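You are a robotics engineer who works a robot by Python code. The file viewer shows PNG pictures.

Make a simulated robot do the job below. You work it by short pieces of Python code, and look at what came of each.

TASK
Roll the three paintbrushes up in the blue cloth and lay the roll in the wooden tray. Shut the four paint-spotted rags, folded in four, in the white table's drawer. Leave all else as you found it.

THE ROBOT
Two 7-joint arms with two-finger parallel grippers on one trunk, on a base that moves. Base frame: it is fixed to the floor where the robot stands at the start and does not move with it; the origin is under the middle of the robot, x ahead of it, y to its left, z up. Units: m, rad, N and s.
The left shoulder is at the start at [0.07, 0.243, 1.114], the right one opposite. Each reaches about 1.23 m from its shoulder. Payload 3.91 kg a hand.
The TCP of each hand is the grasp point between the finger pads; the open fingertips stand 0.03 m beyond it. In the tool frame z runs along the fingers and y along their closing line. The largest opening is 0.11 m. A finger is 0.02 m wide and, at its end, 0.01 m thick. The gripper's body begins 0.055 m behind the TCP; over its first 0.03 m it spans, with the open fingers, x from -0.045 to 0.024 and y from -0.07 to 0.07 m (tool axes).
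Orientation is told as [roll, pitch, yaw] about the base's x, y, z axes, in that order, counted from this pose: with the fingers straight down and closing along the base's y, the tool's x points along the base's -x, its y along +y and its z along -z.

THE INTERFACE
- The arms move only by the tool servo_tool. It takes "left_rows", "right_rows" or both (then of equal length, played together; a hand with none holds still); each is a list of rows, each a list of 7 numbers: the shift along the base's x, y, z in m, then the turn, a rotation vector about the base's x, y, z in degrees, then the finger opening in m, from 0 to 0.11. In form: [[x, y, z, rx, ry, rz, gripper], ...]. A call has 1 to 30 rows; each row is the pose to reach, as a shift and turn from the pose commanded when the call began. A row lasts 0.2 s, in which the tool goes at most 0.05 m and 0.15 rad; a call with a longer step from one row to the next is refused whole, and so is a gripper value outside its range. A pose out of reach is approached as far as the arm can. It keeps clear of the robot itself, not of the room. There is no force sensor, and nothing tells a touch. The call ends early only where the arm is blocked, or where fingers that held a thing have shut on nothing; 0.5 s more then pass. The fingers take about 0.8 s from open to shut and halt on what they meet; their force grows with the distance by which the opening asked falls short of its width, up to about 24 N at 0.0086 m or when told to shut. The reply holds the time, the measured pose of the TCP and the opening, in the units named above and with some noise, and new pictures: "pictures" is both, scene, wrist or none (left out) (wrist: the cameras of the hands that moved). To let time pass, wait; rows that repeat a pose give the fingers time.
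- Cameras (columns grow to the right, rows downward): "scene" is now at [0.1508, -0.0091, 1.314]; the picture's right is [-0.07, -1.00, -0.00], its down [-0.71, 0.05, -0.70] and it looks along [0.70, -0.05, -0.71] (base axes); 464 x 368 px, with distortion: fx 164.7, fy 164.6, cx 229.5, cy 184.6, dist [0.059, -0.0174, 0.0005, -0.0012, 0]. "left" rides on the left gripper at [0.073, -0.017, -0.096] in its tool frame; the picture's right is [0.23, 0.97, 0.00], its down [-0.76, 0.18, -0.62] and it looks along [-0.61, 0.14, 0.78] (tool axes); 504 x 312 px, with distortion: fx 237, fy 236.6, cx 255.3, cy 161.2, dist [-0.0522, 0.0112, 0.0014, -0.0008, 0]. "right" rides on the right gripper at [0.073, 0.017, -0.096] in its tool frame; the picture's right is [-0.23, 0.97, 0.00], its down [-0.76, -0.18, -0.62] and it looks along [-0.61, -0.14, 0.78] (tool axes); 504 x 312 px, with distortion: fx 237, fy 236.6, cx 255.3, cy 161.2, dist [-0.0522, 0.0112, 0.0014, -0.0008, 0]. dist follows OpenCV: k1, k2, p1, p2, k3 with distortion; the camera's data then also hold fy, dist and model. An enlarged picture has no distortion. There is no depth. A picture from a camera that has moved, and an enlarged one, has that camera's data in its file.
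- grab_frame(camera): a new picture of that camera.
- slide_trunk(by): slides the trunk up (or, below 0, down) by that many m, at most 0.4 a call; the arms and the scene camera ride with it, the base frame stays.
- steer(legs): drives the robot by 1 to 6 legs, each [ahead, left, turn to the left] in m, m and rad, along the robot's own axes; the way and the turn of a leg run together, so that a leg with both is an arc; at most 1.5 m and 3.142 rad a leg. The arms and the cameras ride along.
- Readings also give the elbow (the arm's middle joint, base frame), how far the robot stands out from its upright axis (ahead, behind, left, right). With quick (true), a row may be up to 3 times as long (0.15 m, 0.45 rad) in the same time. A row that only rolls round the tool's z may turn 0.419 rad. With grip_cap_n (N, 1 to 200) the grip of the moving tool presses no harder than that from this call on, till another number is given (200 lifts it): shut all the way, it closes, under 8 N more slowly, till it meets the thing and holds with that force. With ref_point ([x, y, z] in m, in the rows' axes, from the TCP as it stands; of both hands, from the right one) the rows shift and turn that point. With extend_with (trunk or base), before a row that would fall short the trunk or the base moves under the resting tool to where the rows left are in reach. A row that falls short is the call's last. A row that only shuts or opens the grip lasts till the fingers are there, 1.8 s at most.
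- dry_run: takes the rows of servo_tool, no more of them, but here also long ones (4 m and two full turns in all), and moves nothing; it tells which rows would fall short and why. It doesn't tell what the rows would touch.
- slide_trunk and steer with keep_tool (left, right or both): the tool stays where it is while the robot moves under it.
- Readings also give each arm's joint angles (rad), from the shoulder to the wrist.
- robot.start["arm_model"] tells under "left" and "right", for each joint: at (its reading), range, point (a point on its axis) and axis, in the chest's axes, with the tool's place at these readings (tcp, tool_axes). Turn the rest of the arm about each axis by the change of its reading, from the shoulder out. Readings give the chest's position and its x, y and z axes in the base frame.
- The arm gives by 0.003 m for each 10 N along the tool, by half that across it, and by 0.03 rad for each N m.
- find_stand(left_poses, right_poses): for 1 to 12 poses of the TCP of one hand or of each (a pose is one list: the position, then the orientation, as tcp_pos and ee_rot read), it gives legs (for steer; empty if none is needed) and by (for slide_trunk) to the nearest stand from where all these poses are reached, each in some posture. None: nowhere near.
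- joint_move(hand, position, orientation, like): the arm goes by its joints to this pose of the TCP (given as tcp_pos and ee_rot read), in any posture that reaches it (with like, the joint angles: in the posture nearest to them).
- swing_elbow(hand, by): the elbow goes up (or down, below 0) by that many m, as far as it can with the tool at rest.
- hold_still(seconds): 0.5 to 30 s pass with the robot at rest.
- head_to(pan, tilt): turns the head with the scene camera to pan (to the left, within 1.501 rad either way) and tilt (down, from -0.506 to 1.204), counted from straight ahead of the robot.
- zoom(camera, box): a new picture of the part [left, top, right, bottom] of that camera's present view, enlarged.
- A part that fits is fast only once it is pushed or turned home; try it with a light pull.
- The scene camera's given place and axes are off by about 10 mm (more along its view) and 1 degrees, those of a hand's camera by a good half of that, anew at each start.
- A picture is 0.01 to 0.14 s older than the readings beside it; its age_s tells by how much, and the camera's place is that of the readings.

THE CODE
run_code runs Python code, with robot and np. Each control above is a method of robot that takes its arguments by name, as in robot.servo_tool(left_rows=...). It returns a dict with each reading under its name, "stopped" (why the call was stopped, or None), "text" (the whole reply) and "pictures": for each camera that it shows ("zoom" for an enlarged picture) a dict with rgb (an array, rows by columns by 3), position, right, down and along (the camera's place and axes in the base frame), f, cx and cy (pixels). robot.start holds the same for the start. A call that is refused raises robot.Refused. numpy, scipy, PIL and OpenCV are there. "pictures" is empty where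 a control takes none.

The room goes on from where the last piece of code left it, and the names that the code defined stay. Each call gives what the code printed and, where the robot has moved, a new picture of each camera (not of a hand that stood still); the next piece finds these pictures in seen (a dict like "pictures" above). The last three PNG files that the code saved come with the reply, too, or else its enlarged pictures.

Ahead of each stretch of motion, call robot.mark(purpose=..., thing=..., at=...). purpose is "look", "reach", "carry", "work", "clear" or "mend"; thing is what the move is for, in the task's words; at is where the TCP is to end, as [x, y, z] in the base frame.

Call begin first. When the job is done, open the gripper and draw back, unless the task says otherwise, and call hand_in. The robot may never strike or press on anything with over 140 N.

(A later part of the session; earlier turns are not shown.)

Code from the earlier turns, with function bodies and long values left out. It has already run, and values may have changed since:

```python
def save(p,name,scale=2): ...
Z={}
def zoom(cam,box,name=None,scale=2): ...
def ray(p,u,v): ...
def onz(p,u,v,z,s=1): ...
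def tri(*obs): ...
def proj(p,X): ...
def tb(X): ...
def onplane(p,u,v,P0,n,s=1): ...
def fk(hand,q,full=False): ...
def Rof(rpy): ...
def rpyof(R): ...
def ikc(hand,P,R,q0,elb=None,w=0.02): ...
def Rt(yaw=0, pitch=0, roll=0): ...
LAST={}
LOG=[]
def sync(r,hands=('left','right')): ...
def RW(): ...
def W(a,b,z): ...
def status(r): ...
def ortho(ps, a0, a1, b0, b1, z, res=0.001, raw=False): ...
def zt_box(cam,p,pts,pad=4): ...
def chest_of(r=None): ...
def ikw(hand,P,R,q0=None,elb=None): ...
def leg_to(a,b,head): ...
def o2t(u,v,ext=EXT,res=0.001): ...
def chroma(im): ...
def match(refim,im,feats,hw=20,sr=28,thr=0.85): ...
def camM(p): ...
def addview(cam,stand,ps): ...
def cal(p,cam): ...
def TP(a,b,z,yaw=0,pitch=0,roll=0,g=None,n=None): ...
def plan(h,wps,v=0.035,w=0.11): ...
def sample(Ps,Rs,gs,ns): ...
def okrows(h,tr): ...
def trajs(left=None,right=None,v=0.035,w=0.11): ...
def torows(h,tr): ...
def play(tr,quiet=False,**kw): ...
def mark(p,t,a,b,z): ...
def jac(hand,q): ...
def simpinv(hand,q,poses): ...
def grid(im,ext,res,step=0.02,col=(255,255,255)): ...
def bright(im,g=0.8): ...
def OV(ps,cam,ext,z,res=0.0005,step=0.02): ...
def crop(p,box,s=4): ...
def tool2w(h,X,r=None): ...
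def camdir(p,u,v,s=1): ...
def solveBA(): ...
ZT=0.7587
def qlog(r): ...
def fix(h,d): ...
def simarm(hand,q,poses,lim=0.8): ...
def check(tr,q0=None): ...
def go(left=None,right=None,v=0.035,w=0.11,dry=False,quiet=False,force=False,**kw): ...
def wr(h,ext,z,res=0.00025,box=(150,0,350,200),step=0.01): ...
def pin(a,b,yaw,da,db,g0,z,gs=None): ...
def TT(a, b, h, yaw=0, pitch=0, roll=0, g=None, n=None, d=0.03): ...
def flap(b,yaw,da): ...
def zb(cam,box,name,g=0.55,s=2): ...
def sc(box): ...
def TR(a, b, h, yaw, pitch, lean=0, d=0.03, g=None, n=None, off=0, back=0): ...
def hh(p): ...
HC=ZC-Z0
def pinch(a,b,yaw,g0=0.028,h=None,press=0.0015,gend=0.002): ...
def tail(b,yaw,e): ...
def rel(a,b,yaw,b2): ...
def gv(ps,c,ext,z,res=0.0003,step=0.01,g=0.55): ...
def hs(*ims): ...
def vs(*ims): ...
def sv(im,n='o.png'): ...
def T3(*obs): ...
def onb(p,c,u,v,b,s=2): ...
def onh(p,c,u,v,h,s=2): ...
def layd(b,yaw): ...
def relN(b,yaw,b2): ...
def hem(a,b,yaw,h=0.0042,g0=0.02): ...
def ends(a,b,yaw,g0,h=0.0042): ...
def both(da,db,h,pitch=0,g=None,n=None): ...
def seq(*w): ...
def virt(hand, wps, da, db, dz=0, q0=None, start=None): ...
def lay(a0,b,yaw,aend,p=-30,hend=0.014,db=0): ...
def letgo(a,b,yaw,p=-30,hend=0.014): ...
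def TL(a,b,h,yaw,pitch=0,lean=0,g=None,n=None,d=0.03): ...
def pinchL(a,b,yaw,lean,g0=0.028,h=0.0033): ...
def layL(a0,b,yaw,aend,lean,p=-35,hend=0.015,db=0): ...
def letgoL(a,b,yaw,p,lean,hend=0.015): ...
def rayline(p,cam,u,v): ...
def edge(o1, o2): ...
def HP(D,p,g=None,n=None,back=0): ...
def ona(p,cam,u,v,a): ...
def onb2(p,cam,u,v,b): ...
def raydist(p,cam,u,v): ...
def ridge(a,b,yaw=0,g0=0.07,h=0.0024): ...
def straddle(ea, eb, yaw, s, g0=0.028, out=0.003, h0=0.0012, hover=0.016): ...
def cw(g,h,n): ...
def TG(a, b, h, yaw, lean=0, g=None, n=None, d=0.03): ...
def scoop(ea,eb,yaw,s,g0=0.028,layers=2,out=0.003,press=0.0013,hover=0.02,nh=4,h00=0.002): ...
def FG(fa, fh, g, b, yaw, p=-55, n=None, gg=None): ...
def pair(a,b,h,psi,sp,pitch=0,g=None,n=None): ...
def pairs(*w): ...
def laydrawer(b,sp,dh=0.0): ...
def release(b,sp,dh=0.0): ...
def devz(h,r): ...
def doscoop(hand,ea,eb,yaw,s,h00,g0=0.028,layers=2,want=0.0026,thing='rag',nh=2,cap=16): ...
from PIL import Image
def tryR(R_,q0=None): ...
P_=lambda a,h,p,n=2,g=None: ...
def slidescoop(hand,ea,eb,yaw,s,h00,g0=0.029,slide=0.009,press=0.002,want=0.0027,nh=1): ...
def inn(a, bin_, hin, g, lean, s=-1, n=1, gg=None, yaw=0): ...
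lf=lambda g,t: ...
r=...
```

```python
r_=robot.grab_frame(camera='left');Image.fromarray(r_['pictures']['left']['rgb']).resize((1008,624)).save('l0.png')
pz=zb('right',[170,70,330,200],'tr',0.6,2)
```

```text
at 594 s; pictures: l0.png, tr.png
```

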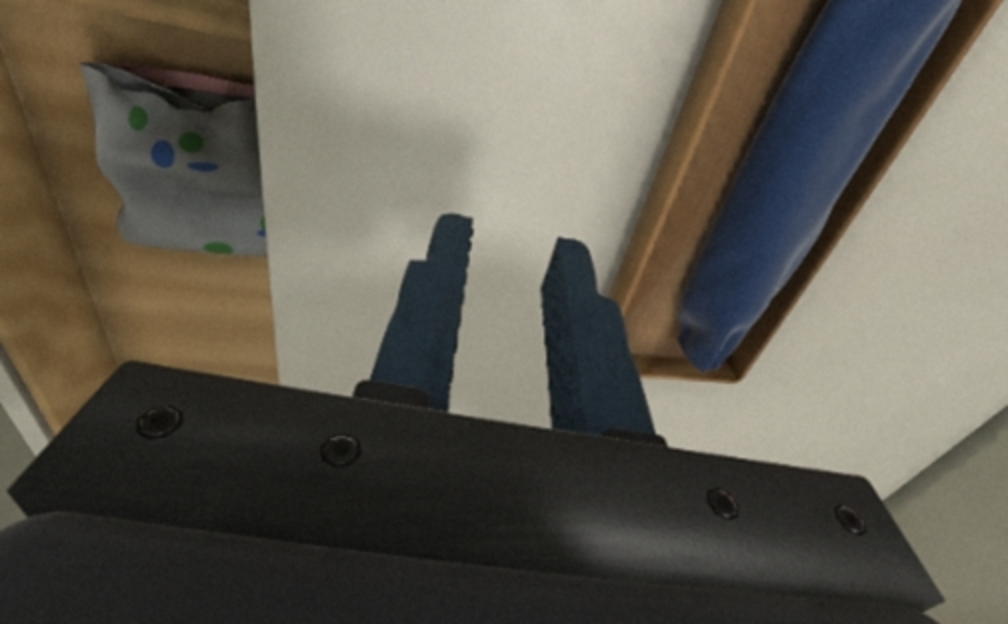

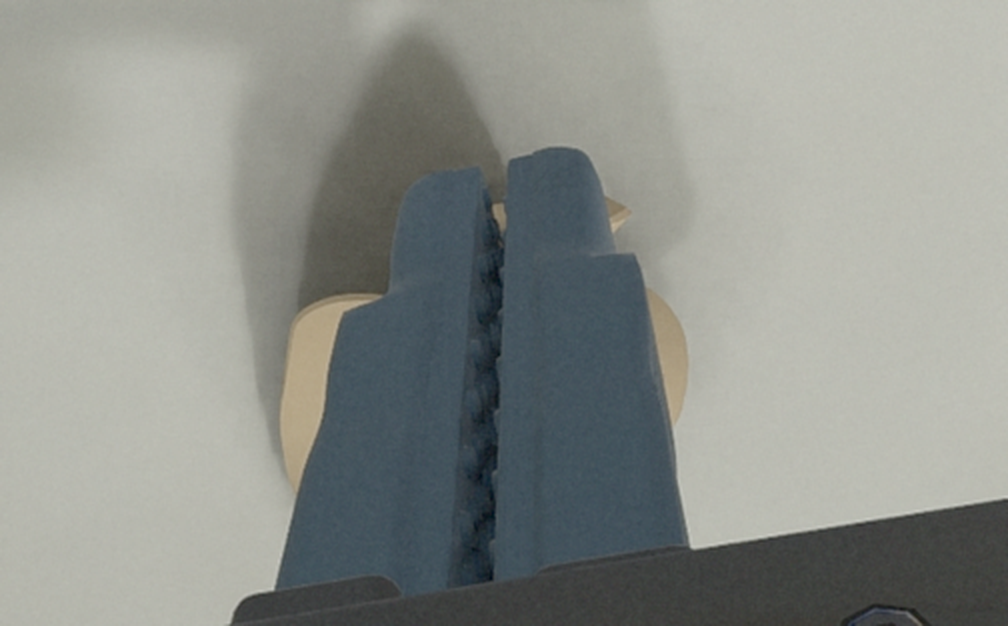

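```python
r=go(None,[TT(0.165,-0.445,0.045,-35,-18,n=3),TT(0.135,-0.42,0.016,-35,-18,n=2),TT(0.135,-0.42,0.016,-35,-18,g=0.022,n=1),TT(0.132,-0.418,0.022,-35,-18,g=0.036,n=1),TT(0.12,-0.43,0.065,-30,-16,g=0.04,n=2)],quiet=True)
mark('reach','tan rag',0.25,-0.68,ZT+0.12)
r=go(None,[TT(0.14,-0.55,0.095,-10,-14,n=4),TT(0.23,-0.69,0.095,20,-10,g=0.034,n=6)],pictures='wrist')
p=zb('scene',[228,185,298,250],'t0',0.8,2)
sv(gv([p],'scene',(0.08,0.44,-0.72,-0.36),ZT+0.01,0.0004,0.02,0.8),'o.png')
```

```text
pred right 9 rows; elbow b min -0.541 z min 0.94 end [-0.42 -0.53  0.94] q [-0.09  0.04 -0.2   1.93 -0.03 -1.56  0.73] err 0.0000 margin 0.41
 pred right 10 rows; elbow b min -0.776 z min 0.95 end [-0.3  -0.78  1.02] q [ 0.16  0.51 -0.18  1.68  0.5  -1.56 -0.14] err 0.0000 margin 0.39
t 600.4 stopped None
left tb [ 0.1076 -0.2015  0.9026] dev [ 0.8 -1.5 -0.9] rdev [ 0.1 -0.  -0.1] g 0.0244 elb [0.02 0.24 1.32] q [ 1.24  0.6  -1.98  1.95  0.93 -1.14 -0.  ]
right tb [ 0.2263 -0.6901  0.8828] dev [ 1.5 -0.1 -0.4] rdev [ 0.3  0.2 -0.1] g 0.034 elb [-0.3  -0.78  1.02] q [ 0.15  0.51 -0.17  1.7   0.5  -1.57 -0.13]
chest [0.2385, -0.1692, 1.4833] out [0.74, 0.27, 0.61, 0.59]
at 600 s; pictures: scene, right, t0.png, o.png
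```

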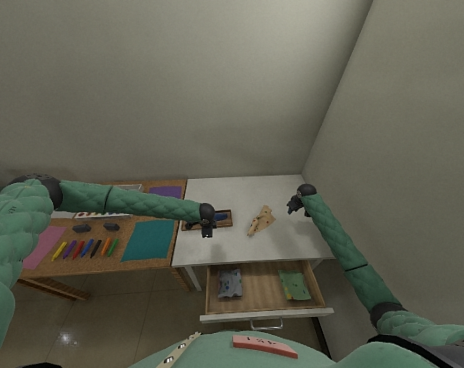

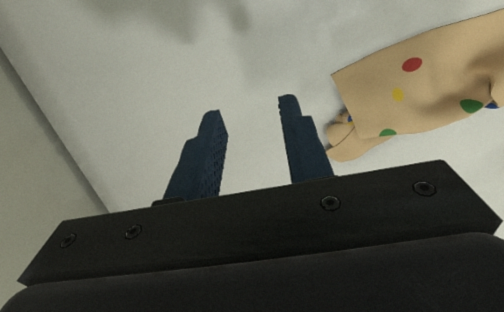

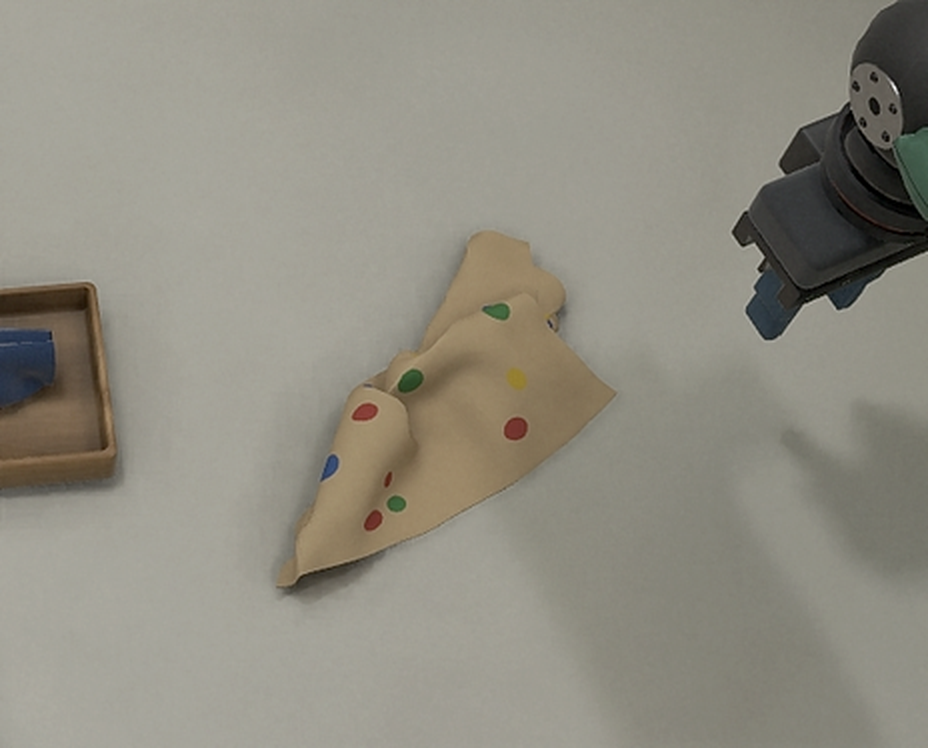

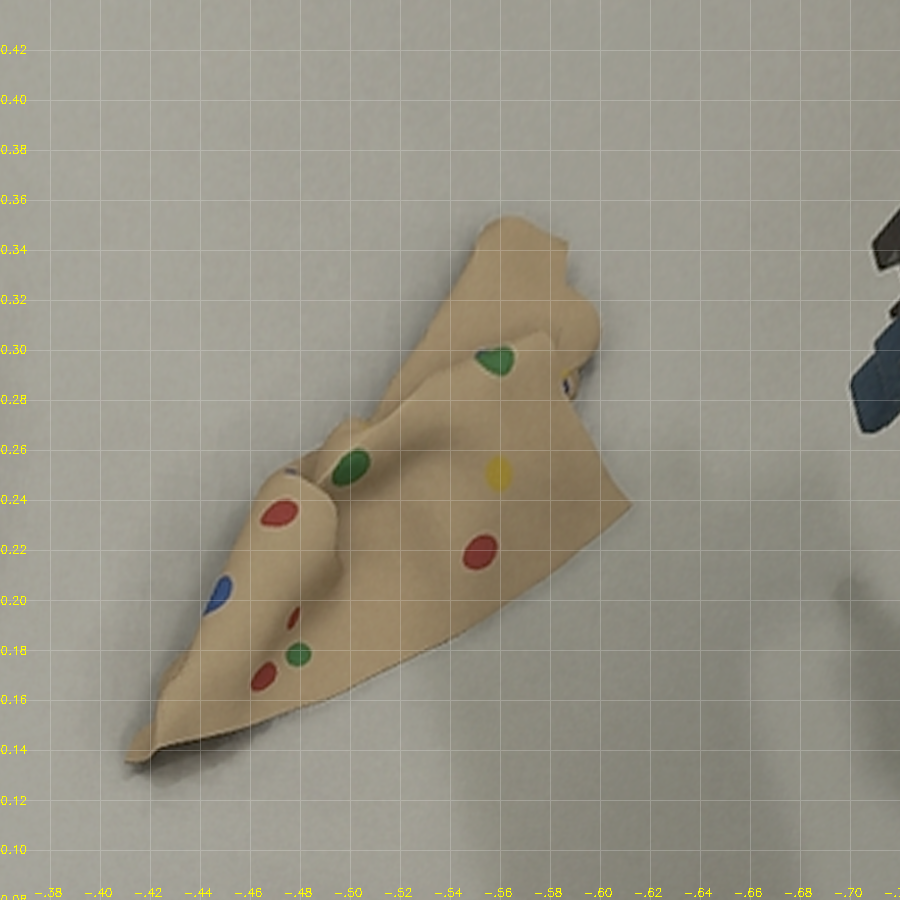

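```python
mark('reach','tan rag',0.235,-0.595,ZT+0.08)
L_=[TT(0.12,-0.29,0.10,-85,-4,g=0.028,n=4),TG(0.148,-0.425,0.055,-72,0,g=0.03,n=6)]
R_=[TT(0.232,-0.65,0.08,65,-4,n=8),TG(0.234,-0.596,0.05,124,0,g=0.028,n=10)]
tr=trajs(L_,R_);check(tr)
o=simarm('right',LAST['right_joint angles'],tr['right']);print(np.array([x[1][1] for x in o]).round(3))
```

```text
pred left 18 rows; elbow b min 0.029 z min 1.23 end [0.07 0.03 1.23] q [ 1.1   0.18 -1.85  1.49  1.1  -1.2   0.21] err 0.0000 margin 0.58
 pred right 18 rows; elbow b min -0.831 z min 1.03 end [-0.2  -0.83  1.09] q [ 0.41  0.66 -0.72  1.56  0.76 -1.5  -1.62] err 0.0000 margin 0.44
[-0.784 -0.791 -0.796 -0.802 -0.806 -0.81  -0.814 -0.817 -0.82  -0.823 -0.826 -0.828 -0.829 -0.83  -0.831 -0.831 -0.831 -0.831]
at 600 s; pictures: none, as the robot has not moved
```

```python
r=robot.swing_elbow(hand='right',by=-0.045);LAST.update(r);print(tb(np.array(r['right_elbow'])))
r=go(L_,R_,pictures='both')
pl=zb('left',[170,20,400,200],'gl',0.6,1);pr=zb('right',[110,20,340,200],'gr',0.6,1)
iml=gv([pl],'left',(0.10,0.22,-0.50,-0.38),ZT+0.004,0.00025,0.01,0.6)
imr=gv([pr],'right',(0.18,0.30,-0.65,-0.53),ZT+0.002,0.00025,0.01,0.6)
sv(hs(iml,imr),'o.png')
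```

```text
[-0.3046 -0.6753  0.975 ]
 pred left 18 rows; elbow b min 0.029 z min 1.23 end [0.07 0.03 1.23] q [ 1.1   0.18 -1.85  1.49  1.1  -1.2   0.21] err 0.0000 margin 0.58
 pred right 18 rows; elbow b min -0.785 z min 0.98 end [-0.23 -0.79  1.05] q [ 0.32  0.55 -0.51  1.56  0.63 -1.59 -1.73] err 0.0000 margin 0.34
t 606.0 stopped None
left tb [ 0.1483 -0.426   0.8431] dev [ 0.3 -1.  -0.6] rdev [0.2 0.1 0.2] g 0.0304 elb [0.06 0.03 1.23] q [ 1.1   0.19 -1.85  1.51  1.09 -1.21  0.23]
right tb [ 0.2355 -0.5956  0.8388] dev [1.5 0.4 0.1] rdev [0.  0.2 0.1] g 0.028 elb [-0.23 -0.79  1.05] q [ 0.32  0.55 -0.52  1.59  0.62 -1.61 -1.72]
chest [0.2403, -0.1709, 1.4828] out [0.78, 0.27, 0.39, 0.61]
at 606 s; pictures: scene, right, left, gl.png, gr.png, o.png
```

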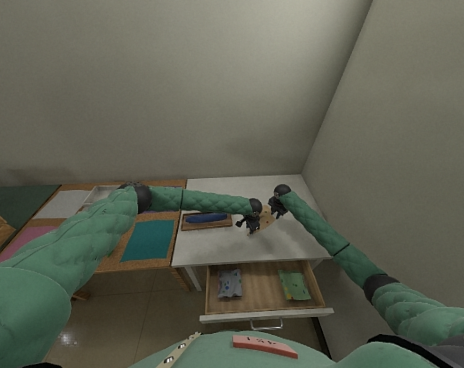

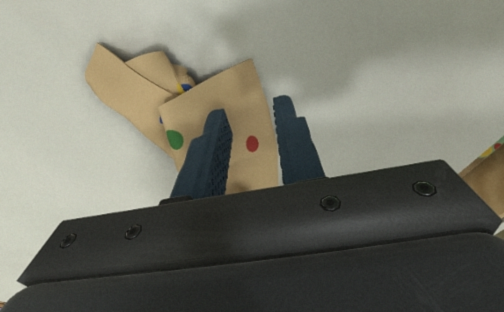

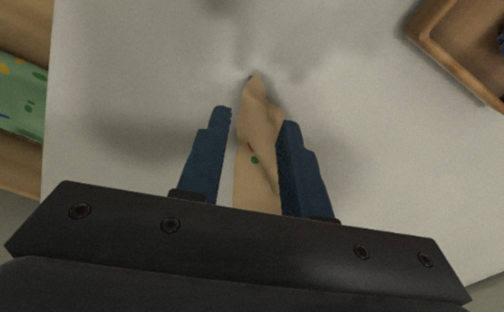

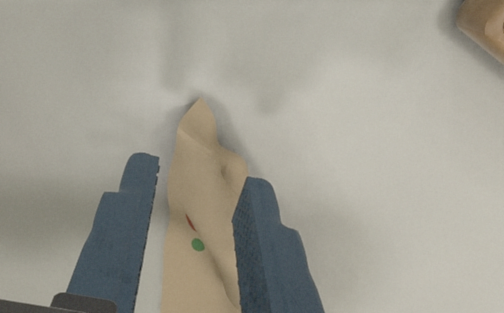

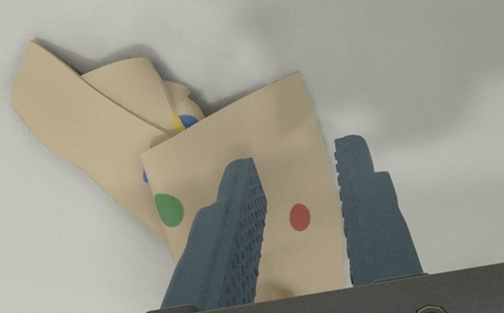

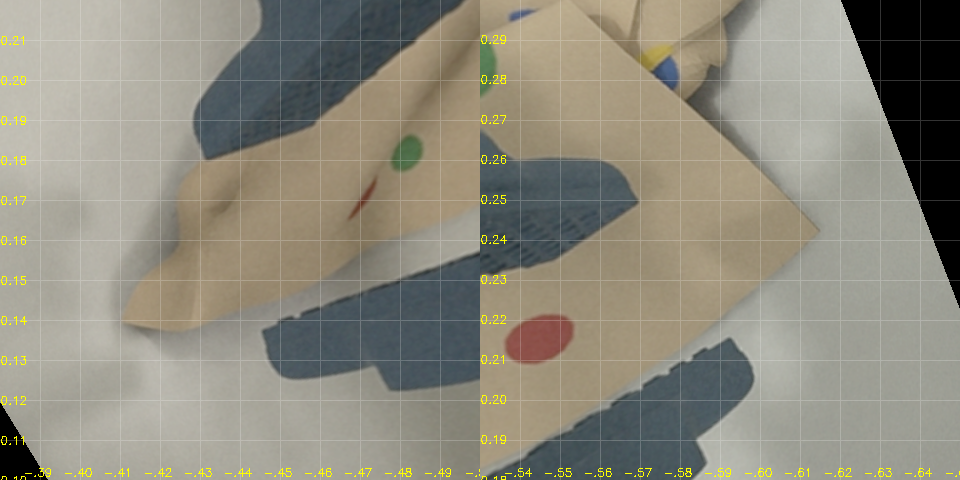

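```python
wr_,cr=scoop(0.2318,-0.6018,128,+1,g0=0.022,layers=0.5,press=0.0018,hover=0.016,nh=2,out=0.001)
la,lb,ly=0.148,-0.4255,-74
wl=[TG(la,lb,0.03,ly,0,g=0.034,n=2),TG(la,lb,0.0025,ly,0,g=0.034,n=3),TG(la,lb,0.0025,ly,0,g=0.026,n=1),TG(la,lb,0.0025,ly,0,g=0.018,n=1),TG(la,lb,0.0025,ly,0,g=0.010,n=1),TG(la,lb,0.003,ly,0,g=0.0,n=1)]
mark('reach','tan rag',cr[0],cr[1],ZT+0.032)
r=go(wl[:2],wr_[:2],grip_cap_n=16,quiet=True);dl,dr=devz('left',r),devz('right',r);print('touch',dl,dr)
assert 0.0002<dr<0.003
r=go(wl[2:],wr_[2:],quiet=True)
mark('carry','tan rag',0.24,-0.60,ZT+0.08)
r=go([TG(la,lb,0.005,ly,0,n=1),TG(0.152,-0.424,0.05,-72,0,n=3)],[TG(cr[0],cr[1],0.005,128,2,n=1),TG(0.24,-0.598,0.05,122,0,n=3)],pictures='both')
p=zb('scene',[228,185,298,250],'t0',0.8,1)
```

```text
pred left 5 rows; elbow b min 0.013 z min 1.20 end [0.05 0.01 1.2 ] q [ 1.05  0.15 -1.88  1.4   1.08 -1.14  0.14] err 0.0000 margin 0.56
 pred right 5 rows; elbow b min -0.784 z min 1.04 end [-0.23 -0.78  1.04] q [ 0.32  0.53 -0.55  1.47  0.62 -1.49 -1.82] err 0.0000 margin 0.45
touch 0.0006000000000000449 0.0022340078216493975
 pred left 4 rows; elbow b min 0.012 z min 1.20 end [0.05 0.01 1.21] q [ 1.05  0.15 -1.88  1.4   1.08 -1.14  0.14] err 0.0000 margin 0.55
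 pred right 4 rows; elbow b min -0.777 z min 1.04 end [-0.23 -0.78  1.04] q [ 0.32  0.53 -0.54  1.47  0.62 -1.45 -1.83] err 0.0000 margin 0.52
 pred left 4 rows; elbow b min 0.013 z min 1.21 end [0.07 0.03 1.23] q [ 1.1   0.18 -1.85  1.48  1.1  -1.19  0.2 ] err 0.0000 margin 0.56
 pred right 4 rows; elbow b min -0.785 z min 1.04 end [-0.22 -0.78  1.05] q [ 0.33  0.54 -0.52  1.55  0.63 -1.6  -1.7 ] err 0.0000 margin 0.41
t 611.2 stopped None
left tb [ 0.1526 -0.4236  0.838 ] dev [ 0.6  0.4 -0.7] rdev [ 0.1 -0.1 -0.1] g 0.0028 elb [0.06 0.03 1.23] q [ 1.1   0.19 -1.86  1.5   1.1  -1.2   0.22]
right tb [ 0.2407 -0.5982  0.8385] dev [ 0.7 -0.2 -0.2] rdev [-0.2  0.2 -0. ] g 0.0 elb [-0.23 -0.78  1.05] q [ 0.32  0.55 -0.51  1.57  0.62 -1.61 -1.7 ]
chest [0.2405, -0.1709, 1.4825] out [0.78, 0.27, 0.39, 0.61]
at 611 s; pictures: scene, right, left, t0.png
```

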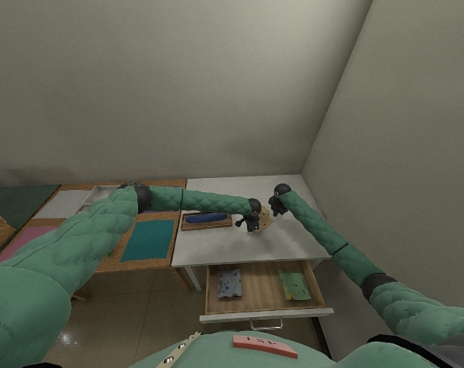

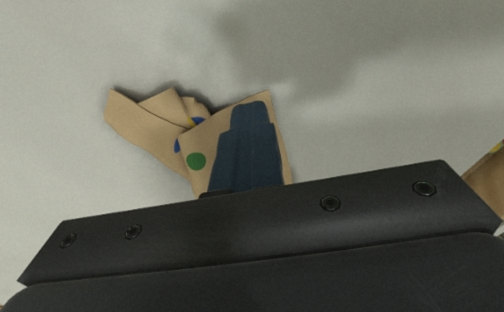

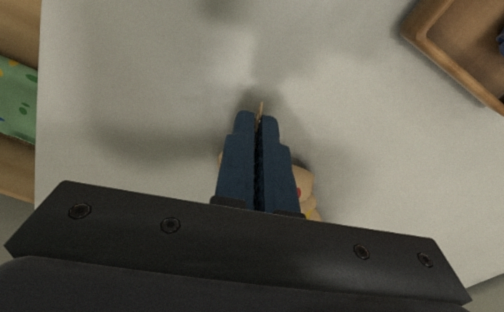

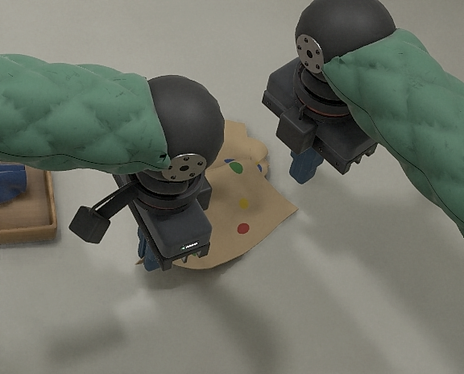

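```python
pr=zb('right',[150,50,350,200],'gr',0.6,1)
sv(hs(gv([pr],'right',(0.18,0.30,-0.65,-0.53),ZT+0.002,0.00025,0.01,0.6),gv([Z['t0']],'scene',(0.18,0.30,-0.65,-0.53),ZT+0.002,0.00025,0.01,0.7)),'o.png')
```

```text
at 611 s; pictures: gr.png, o.png
```

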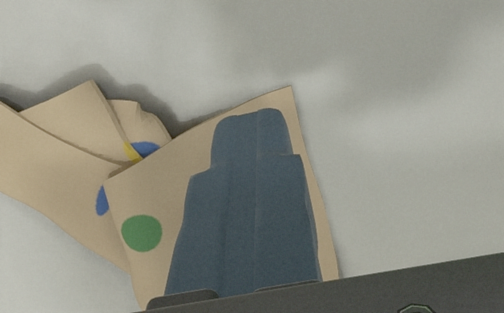

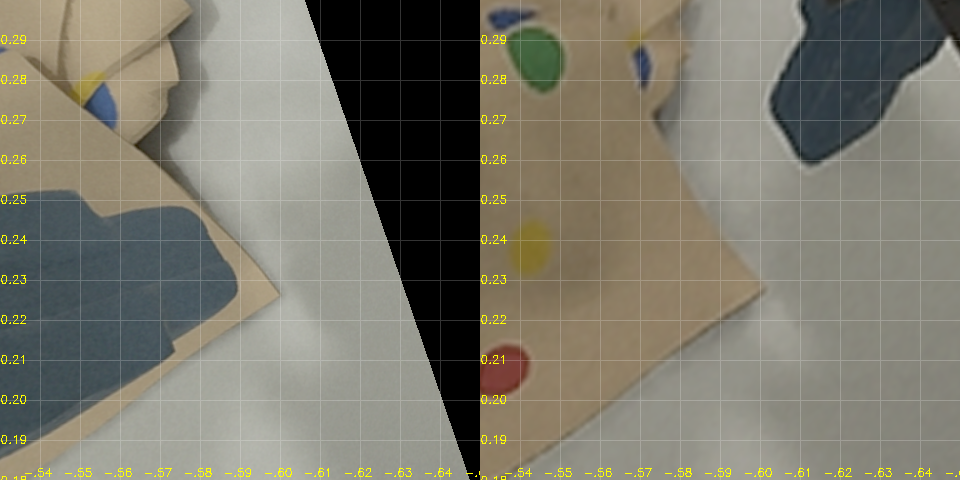

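```python
mark('mend','tan rag',0.2322,-0.573,ZT+0.032)
pa,pb,py=0.2322,-0.573,124
w=[TT(pa+0.002,pb-0.008,0.028,py,g=0.026,n=3)]+pinch(pa,pb,py,g0=0.026,press=0.0012,gend=0.0)
r=go(None,w+[TT(pa,pb,0.004,py,n=1)],quiet=True);print(r['right_grip_width'])
r=go(None,[TT(pa+0.004,pb-0.01,0.05,py,n=3)],pictures='both')
p=zb('scene',[228,185,298,250],'t0',0.8,1)
```

```text
pred right 11 rows; elbow b min -0.780 z min 1.03 end [-0.23 -0.76  1.03] q [ 0.31  0.5  -0.55  1.5   0.58 -1.53 -1.73] err 0.0000 margin 0.42
0.0
 pred right 3 rows; elbow b min -0.781 z min 1.04 end [-0.22 -0.78  1.04] q [ 0.33  0.54 -0.53  1.57  0.62 -1.6  -1.71] err 0.0000 margin 0.41
t 615.3 stopped None
left tb [ 0.1526 -0.4237  0.8381] dev [ 0.6  0.3 -0.6] rdev [ 0.1 -0.1 -0.1] g 0.0028 elb [0.06 0.03 1.23] q [ 1.1   0.19 -1.86  1.5   1.1  -1.2   0.22]
right tb [ 0.2364 -0.5832  0.8386] dev [ 0.2 -0.2 -0.1] rdev [ 0.2 -0.  -0.2] g 0.0 elb [-0.23 -0.78  1.04] q [ 0.32  0.54 -0.52  1.59  0.61 -1.61 -1.71]
chest [0.2402, -0.1708, 1.4825] out [0.78, 0.27, 0.39, 0.6]
at 615 s; pictures: scene, right, t0.png
```

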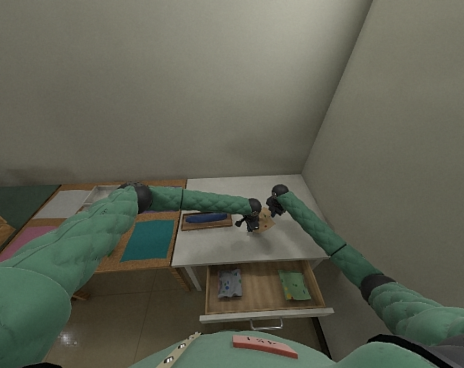

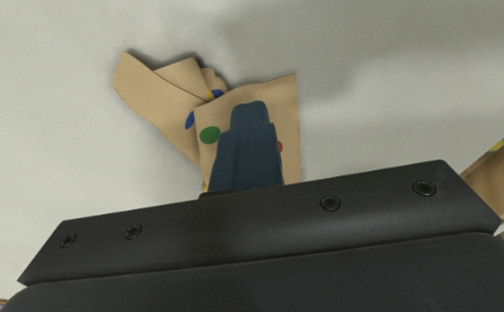

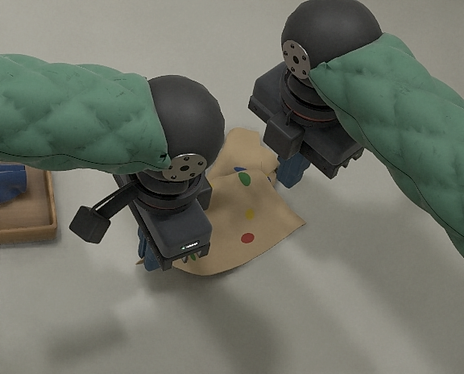

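```python
pr=zb('right',[160,40,340,170],'gr',0.6,2);p=zb('scene',[250,200,282,228],'t0',0.8,2)
ex=(0.16,0.31,-0.63,-0.50)
sv(hs(gv([pr],'right',ex,ZT+0.002,0.00025,0.01,0.6),gv([Z['t0']],'scene',ex,ZT+0.002,0.00025,0.01,0.7)),'o.png')
print(LOG[-2][-900:])
```

```text
clock: 614.4
left_tcp_pos: [0.8699, -0.069, 0.8379]
left_ee_rot: [0.002, 0.002, -0.873]
left_grip_width: 0.0028
left_joint angles: [1.105, 0.187, -1.859, 1.497, 1.098, -1.197, 0.213]
left_elbow: [0.616, 0.319, 1.232]
right_tcp_pos: [1.0004, -0.1767, 0.7924]
right_ee_rot: [-0.002, -0.002, 2.546]
right_grip_width: 0.0
right_joint angles: [0.311, 0.51, -0.55, 1.517, 0.586, -1.536, -1.716]
right_elbow: [0.641, -0.532, 1.035]
right joints allow a turn about the tool's z of: [3.142, -1.571]
trunk travel left (down, up): [-0.929, 0.011]
robot x, y, heading: [0.2289, -0.1715, 0.39]
stands out: [0.78, 0.27, 0.39, 0.59]
chest position: [0.24, -0.1707, 1.4824]
chest axes: [[0.9258, 0.3779, -0.0088], [-0.3779, 0.9258, 0.0024], [0.0091, 0.0012, 1.0]]
head pan, tilt: [-0.066, 0.785]
at 615 s; pictures: gr.png, t0.png, o.png
```

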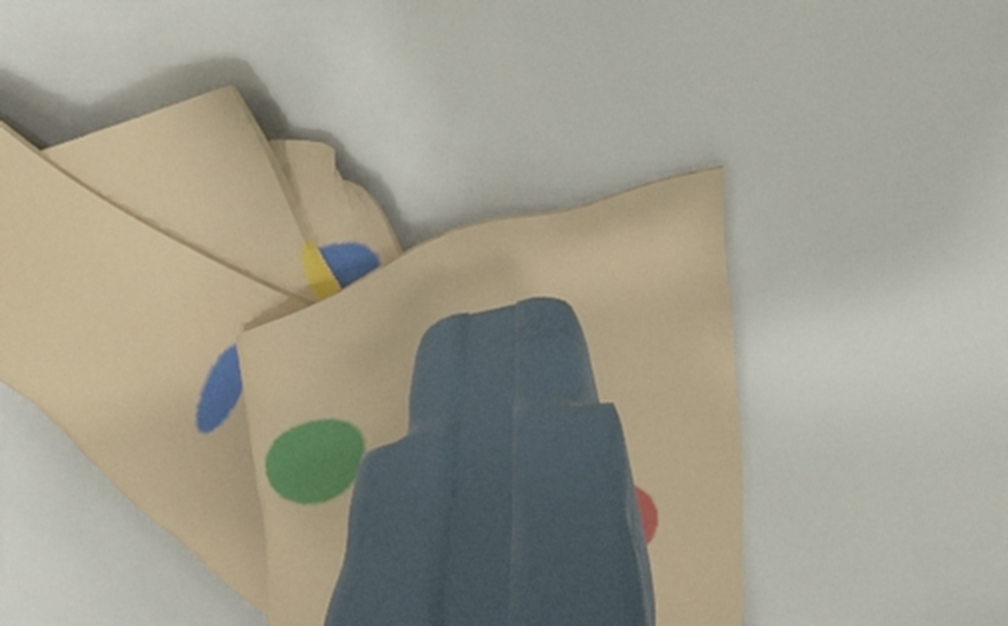

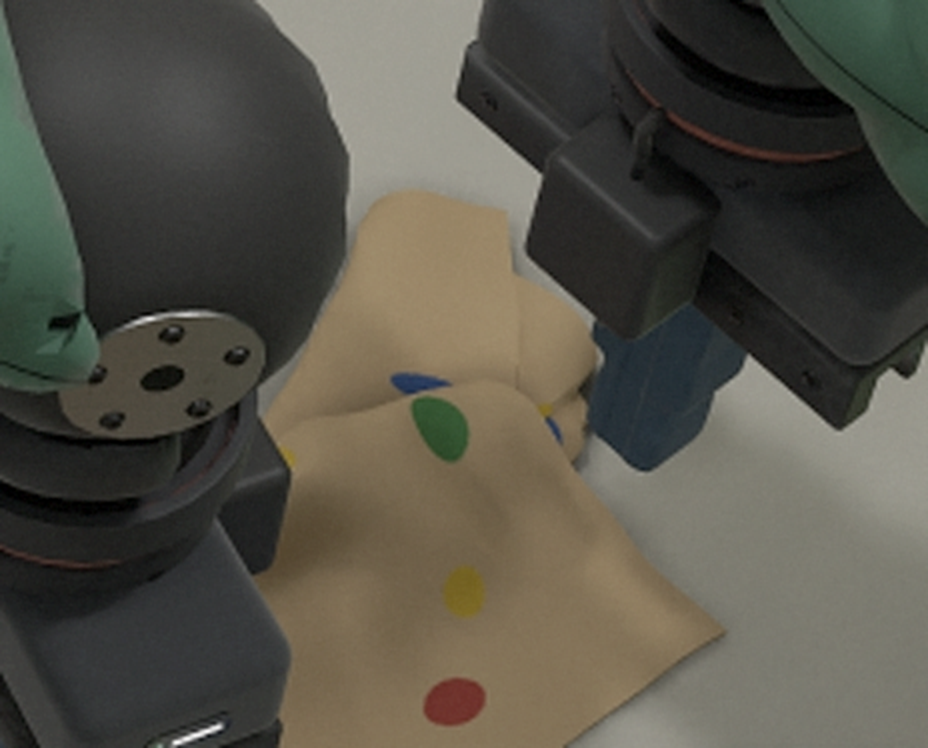

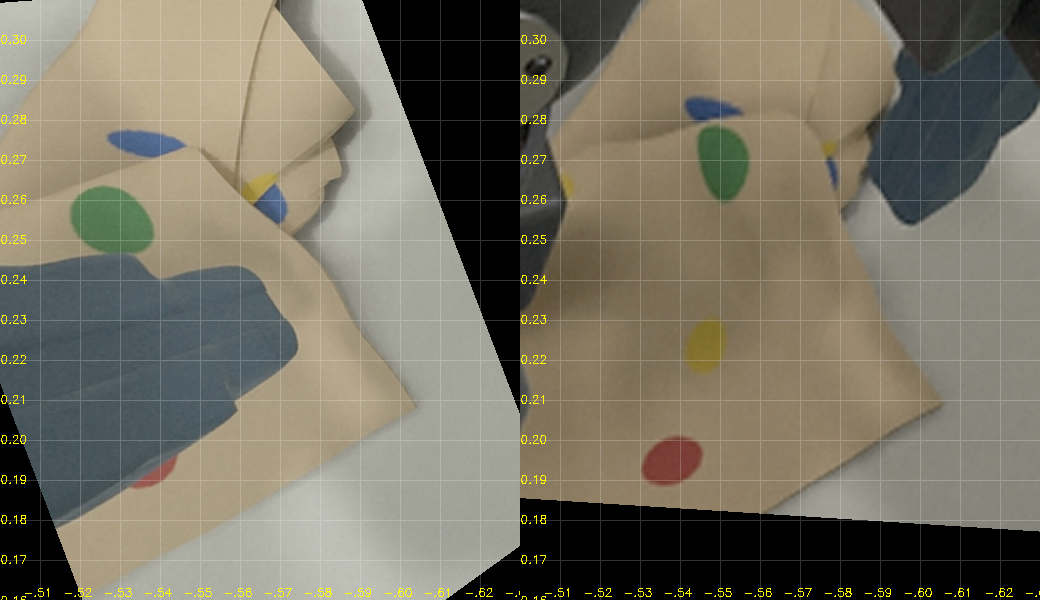

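```python
pa,pb,py=0.2137,-0.5816,119.5
mark('mend','tan rag',pa,pb,ZT+0.032)
r=go(None,[TT(pa+0.004,pb,0.025,py,g=0.021,n=3),TT(pa,pb,0.008,py,g=0.021,n=2),TT(pa,pb,HC-0.0015,py,n=2)],quiet=True);d=devz('right',r);print('touch',d)
hp=HC-0.0015+float(np.clip(d-0.0016,-0.001,0.001))
r=go(None,[TT(pa,pb,hp,py,g=g,n=1) for g in (0.017,0.0125,0.0)]+[TT(pa,pb,hp+0.0005,py,n=1),TT(pa,pb,0.004,py,n=1)],quiet=True);print(r['right_grip_width'])
if r['right_grip_width']>0.001:
    r=go(None,[TT(pa+0.008,pb-0.012,0.05,py,n=3)],pictures='both')
p=zb('scene',[228,185,298,250],'t0',0.8,1)
```

```text
pred right 7 rows; elbow b min -0.778 z min 1.03 end [-0.25 -0.77  1.03] q [ 0.27  0.51 -0.52  1.53  0.57 -1.54 -1.66] err 0.0000 margin 0.41
touch 0.0015999999999998238
 pred right 5 rows; elbow b min -0.772 z min 1.03 end [-0.25 -0.77  1.03] q [ 0.27  0.52 -0.52  1.54  0.58 -1.54 -1.65] err 0.0000 margin 0.47
0.0018
 pred right 3 rows; elbow b min -0.787 z min 1.03 end [-0.24 -0.79  1.04] q [ 0.29  0.55 -0.5   1.6   0.61 -1.61 -1.65] err 0.0000 margin 0.40
t 620.6 stopped None
left tb [ 0.1527 -0.4238  0.838 ] dev [ 0.7  0.2 -0.7] rdev [ 0.1 -0.1 -0.1] g 0.0028 elb [0.06 0.03 1.23] q [ 1.1   0.19 -1.86  1.5   1.1  -1.2   0.22]
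right tb [ 0.2228 -0.5939  0.8388] dev [ 1.1 -0.3  0.1] rdev [-0.1  0.2  0.1] g 0.0018 elb [-0.25 -0.79  1.04] q [ 0.29  0.55 -0.49  1.62  0.61 -1.62 -1.64]
chest [0.2402, -0.171, 1.4821] out [0.77, 0.27, 0.39, 0.61]
at 621 s; pictures: scene, right, t0.png
```

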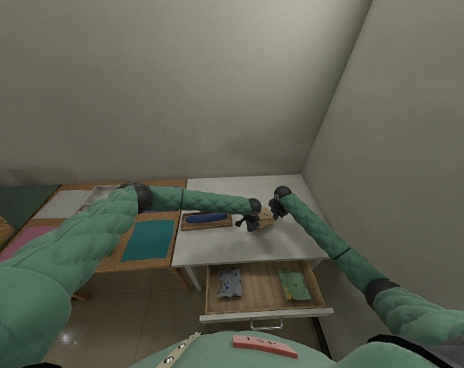

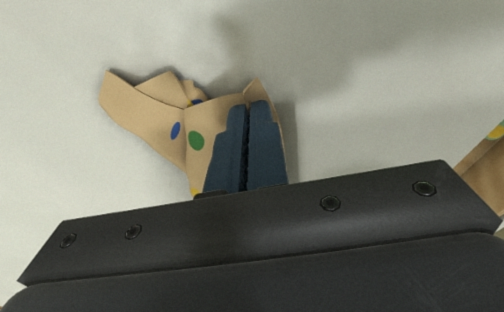

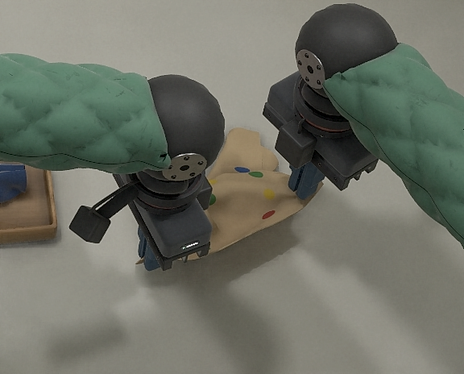

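```python
mark('work','tan rag',0.21,-0.625,ZT+0.295)
L_,R_=pairs((0.20,-0.512,0.11,106,0.198,dict(pitch=-12,n=4)),(0.215,-0.517,0.19,97,0.205,dict(pitch=-28,n=4)),(0.22,-0.52,0.275,90,0.208,dict(pitch=-42,n=4)))
tr=trajs(L_,R_);check(tr)
o=simarm('right',LAST['right_joint angles'],tr['right']);print(np.array([x[1][1] for x in o]).round(3))
```

```text
pred left 12 rows; elbow b min 0.029 z min 1.24 end [0.12 0.04 1.39] q [ 1.43  0.21 -1.99  1.88  0.55 -1.41  0.38] err 0.0000 margin 0.58
 pred right 12 rows; elbow b min -0.809 z min 1.02 end [-0.36 -0.8   1.02] q [ 0.02  0.56 -0.14  2.14  0.32 -1.32 -1.16] err 0.0000 margin 0.38
[-0.79  -0.794 -0.797 -0.799 -0.803 -0.806 -0.808 -0.809 -0.809 -0.809 -0.807 -0.804]
at 621 s; pictures: none, as the robot has not moved
```

```python
r=go(L_,R_,pictures='both')
p=zb('scene',[225,150,305,240],'t0',0.8,2)
```

```text
pred left 12 rows; elbow b min 0.029 z min 1.24 end [0.12 0.04 1.39] q [ 1.43  0.21 -1.99  1.88  0.55 -1.41  0.38] err 0.0000 margin 0.58
 pred right 12 rows; elbow b min -0.809 z min 1.02 end [-0.36 -0.8   1.02] q [ 0.02  0.56 -0.14  2.14  0.32 -1.32 -1.16] err 0.0000 margin 0.38
t 623.6 stopped None
left tb [ 0.2006 -0.4185  1.0559] dev [ 0.6 -2.5 -0.1] rdev [-0.  -0.2 -0.1] g 0.0028 elb [0.11 0.05 1.39] q [ 1.42  0.21 -1.98  1.89  0.54 -1.42  0.39]
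right tb [ 0.2006 -0.6239  1.0565] dev [0.7 0.1 0.5] rdev [0.5 0.1 0.2] g 0.0018 elb [-0.37 -0.8   1.02] q [ 0.02  0.56 -0.14  2.15  0.32 -1.32 -1.16]
chest [0.2392, -0.1718, 1.4829] out [0.71, 0.27, 0.4, 0.62]
at 625 s; pictures: scene, right, left, t0.png
```

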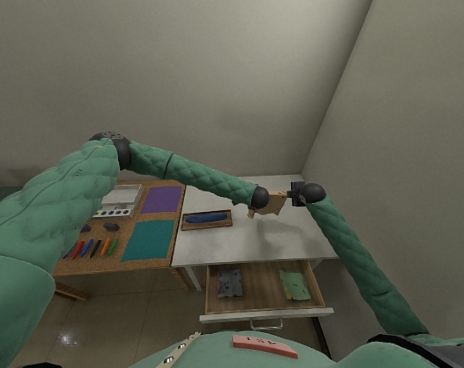

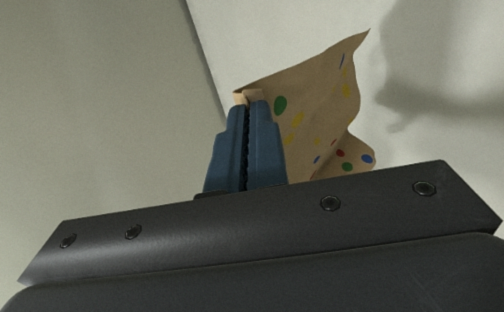

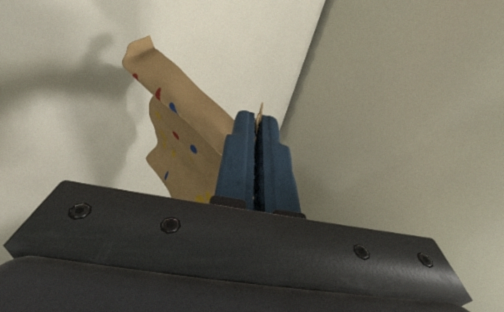

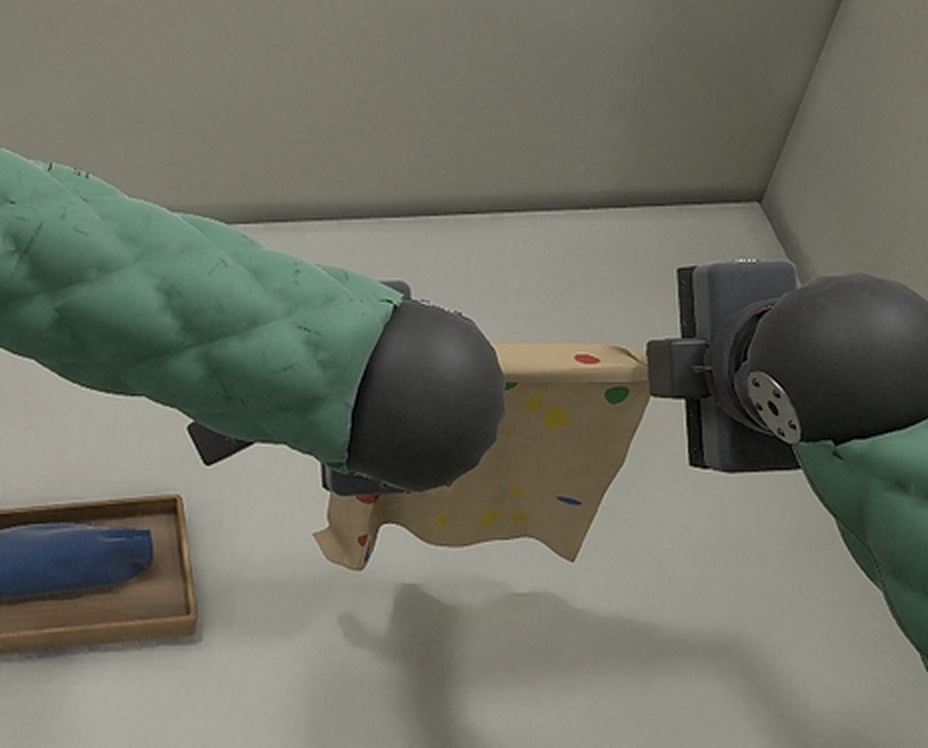

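```python
pr=zb('right',[210,10,400,190],'gr',0.6,2);pl=zb('left',[100,20,290,210],'gl',0.6,2)
pR=seen['right'];pL=seen['left']
print(T3((Z['t0'],'scene',572,561),(pR,'right',736,58)))
print(T3((Z['t0'],'scene',313,533),(pL,'left',298,74)))
print(T3((Z['t0'],'scene',360,569),(pL,'left',246,122)))
```

```text
(array([ 0.2328, -0.6127,  0.0463]), [0.0066, 0.0066])
(array([ 0.2316, -0.4182,  0.0927]), [0.0001, 0.0001])
(array([ 0.2093, -0.4495,  0.0761]), [0.0009, 0.0009])
at 626 s; pictures: gr.png, gl.png
```

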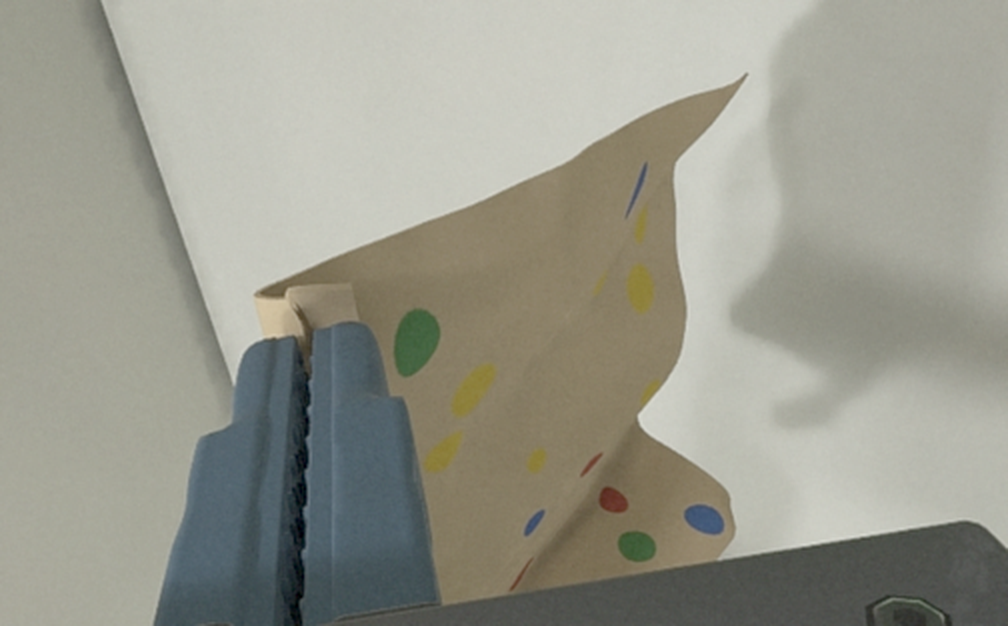

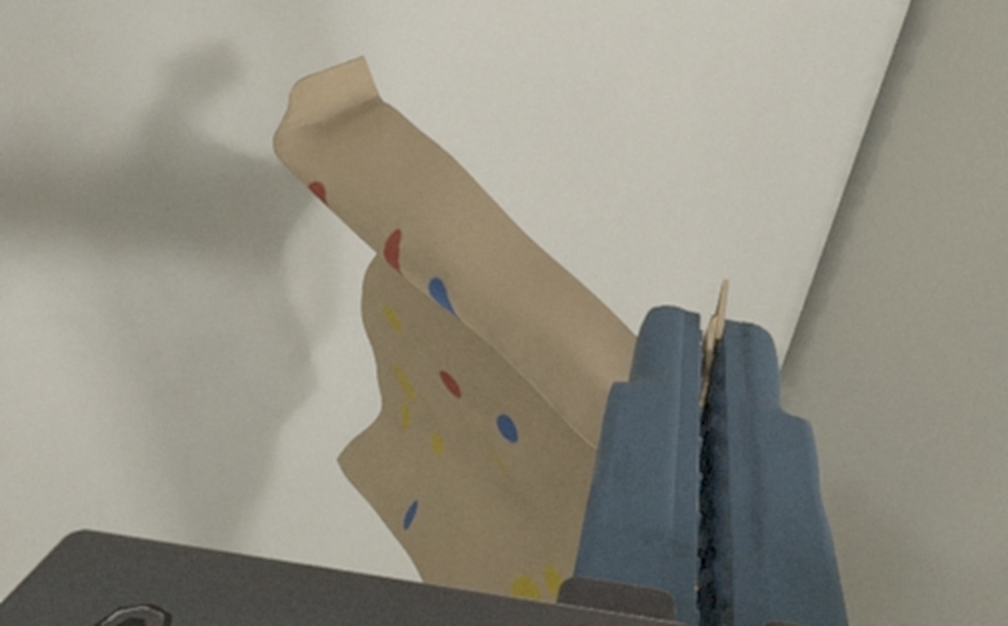

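```python
import time;time.sleep(2.5)
p=zb('scene',[240,180,300,228],'t0',0.8,2);pr=zb('right',[210,10,400,190],'gr',0.6,2);pl=zb('left',[100,20,290,210],'gl',0.6,2)
```

```text
at 626 s; pictures: t0.png, gr.png, gl.png
```

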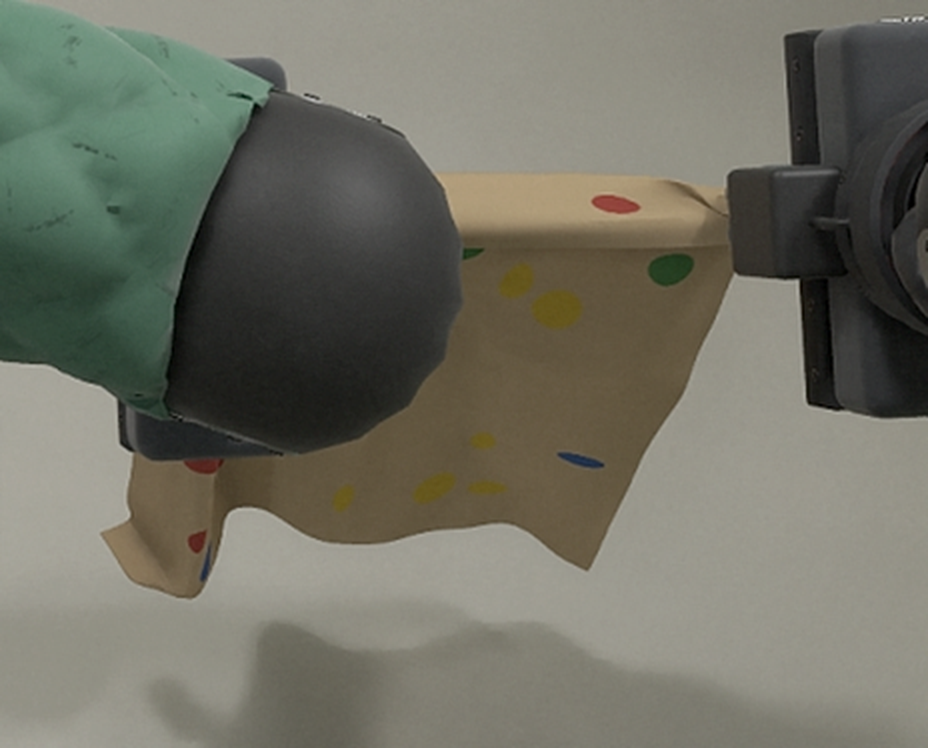

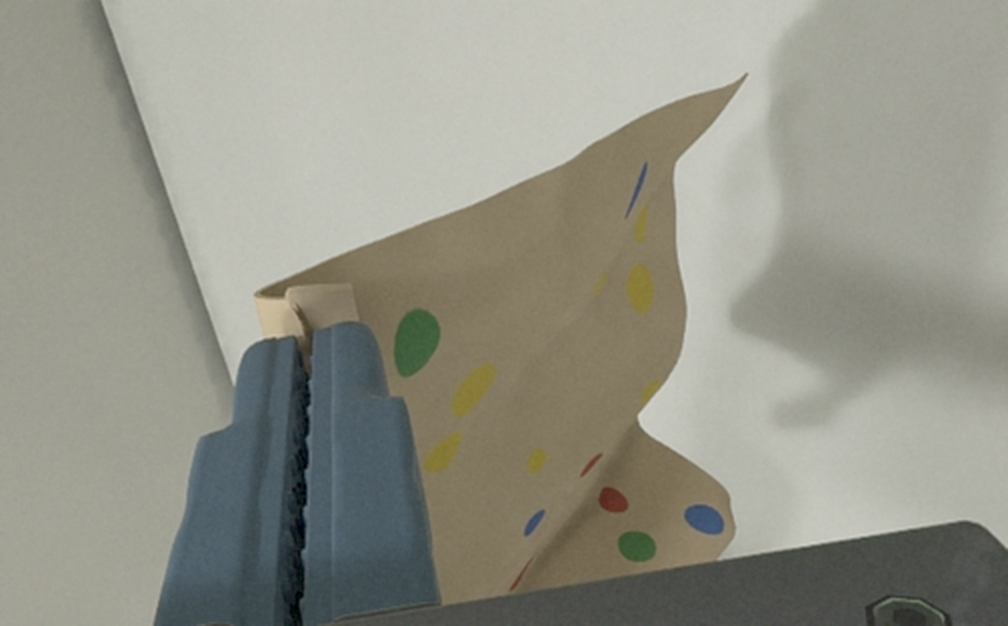

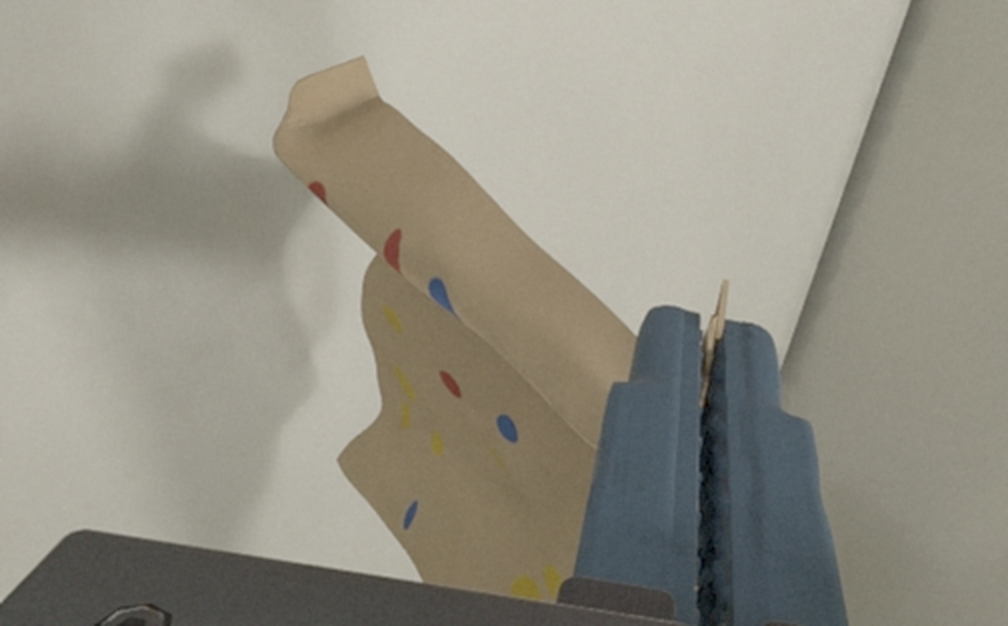

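```python
S=lambda u,v:(Z['t0'],'scene',u,v);Rr=lambda u,v:(Z['gr'],'right',u,v);Ll=lambda u,v:(Z['gl'],'left',u,v)
for nm,o in [('BR',(S(588,571),Rr(748,72))),('BR2',(Rr(748,72),Ll(337,459))),('BL',(S(101,532),Ll(363,56))),('blue',(S(581,460),Rr(637,188),Ll(411,514))),('green',(S(670,269),Rr(416,342))),('red L',(S(197,541),Ll(317,191))),('wave',(S(190,598),Ll(274,140)))]:
    t,e_=T3(*o);print(nm,t.round(4),e_)
```

```text
BR [ 0.2249 -0.6118  0.0566] [0.0006, 0.0006]
BR2 [ 0.2268 -0.6112  0.0556] [0.0009, 0.0009]
BL [ 0.2379 -0.4194  0.0821] [0.0001, 0.0001]
blue [ 0.2337 -0.5981  0.1199] [0.0012, 0.0009, 0.0016]
green [ 0.2303 -0.6064  0.2347] [0.0002, 0.0002]
red L [ 0.2068 -0.4486  0.119 ] [0.0001, 0.0001]
wave [ 0.21   -0.4498  0.075 ] [0.0006, 0.0006]
at 626 s; pictures: none, as the robot has not moved
```

```python
sp=0.204;bT=-0.53
Q=lambda a,h,p,n,g=None,b=None,s=None:(a,bT if b is None else b,h,90,sp if s is None else s,dict(pitch=p,n=n,g=g))
L_,R_=pairs(Q(0.10,0.255,-45,4,b=-0.522),Q(-0.01,0.235,-45,4,b=-0.522),Q(-0.042,0.18,-38,3,b=-0.522),Q(-0.035,0.122,-28,3,b=-0.524),Q(0.02,0.07,-16,3),Q(0.09,0.032,-4,3),Q(0.19,0.02,4,4),Q(0.285,0.014,8,4))
tr=trajs(L_,R_);check(tr)
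o=simarm('right',LAST['right_joint angles'],tr['right']);print(np.array([x[1][1] for x in o]).round(3))
```

```text
pred left 28 rows; elbow b min -0.064 z min 1.23 end [ 0.07 -0.06  1.23] q [ 1.11  0.01 -1.85  0.95  1.46 -1.16 -0.57] err 0.0000 margin 0.20
 pred right 28 rows; elbow b min -0.818 z min 1.01 end [-0.18 -0.72  1.03] q [ 0.41  0.4  -0.37  1.27  0.52 -1.68 -1.36] err 0.0000 margin 0.07
[-0.808 -0.811 -0.814 -0.815 -0.816 -0.816 -0.815 -0.811 -0.812 -0.811 -0.811 -0.813 -0.815 -0.817 -0.818 -0.818 -0.814 -0.808 -0.8   -0.791 -0.783
 -0.774 -0.765 -0.756 -0.747 -0.737 -0.728 -0.718]
at 626 s; pictures: none, as the robot has not moved
```

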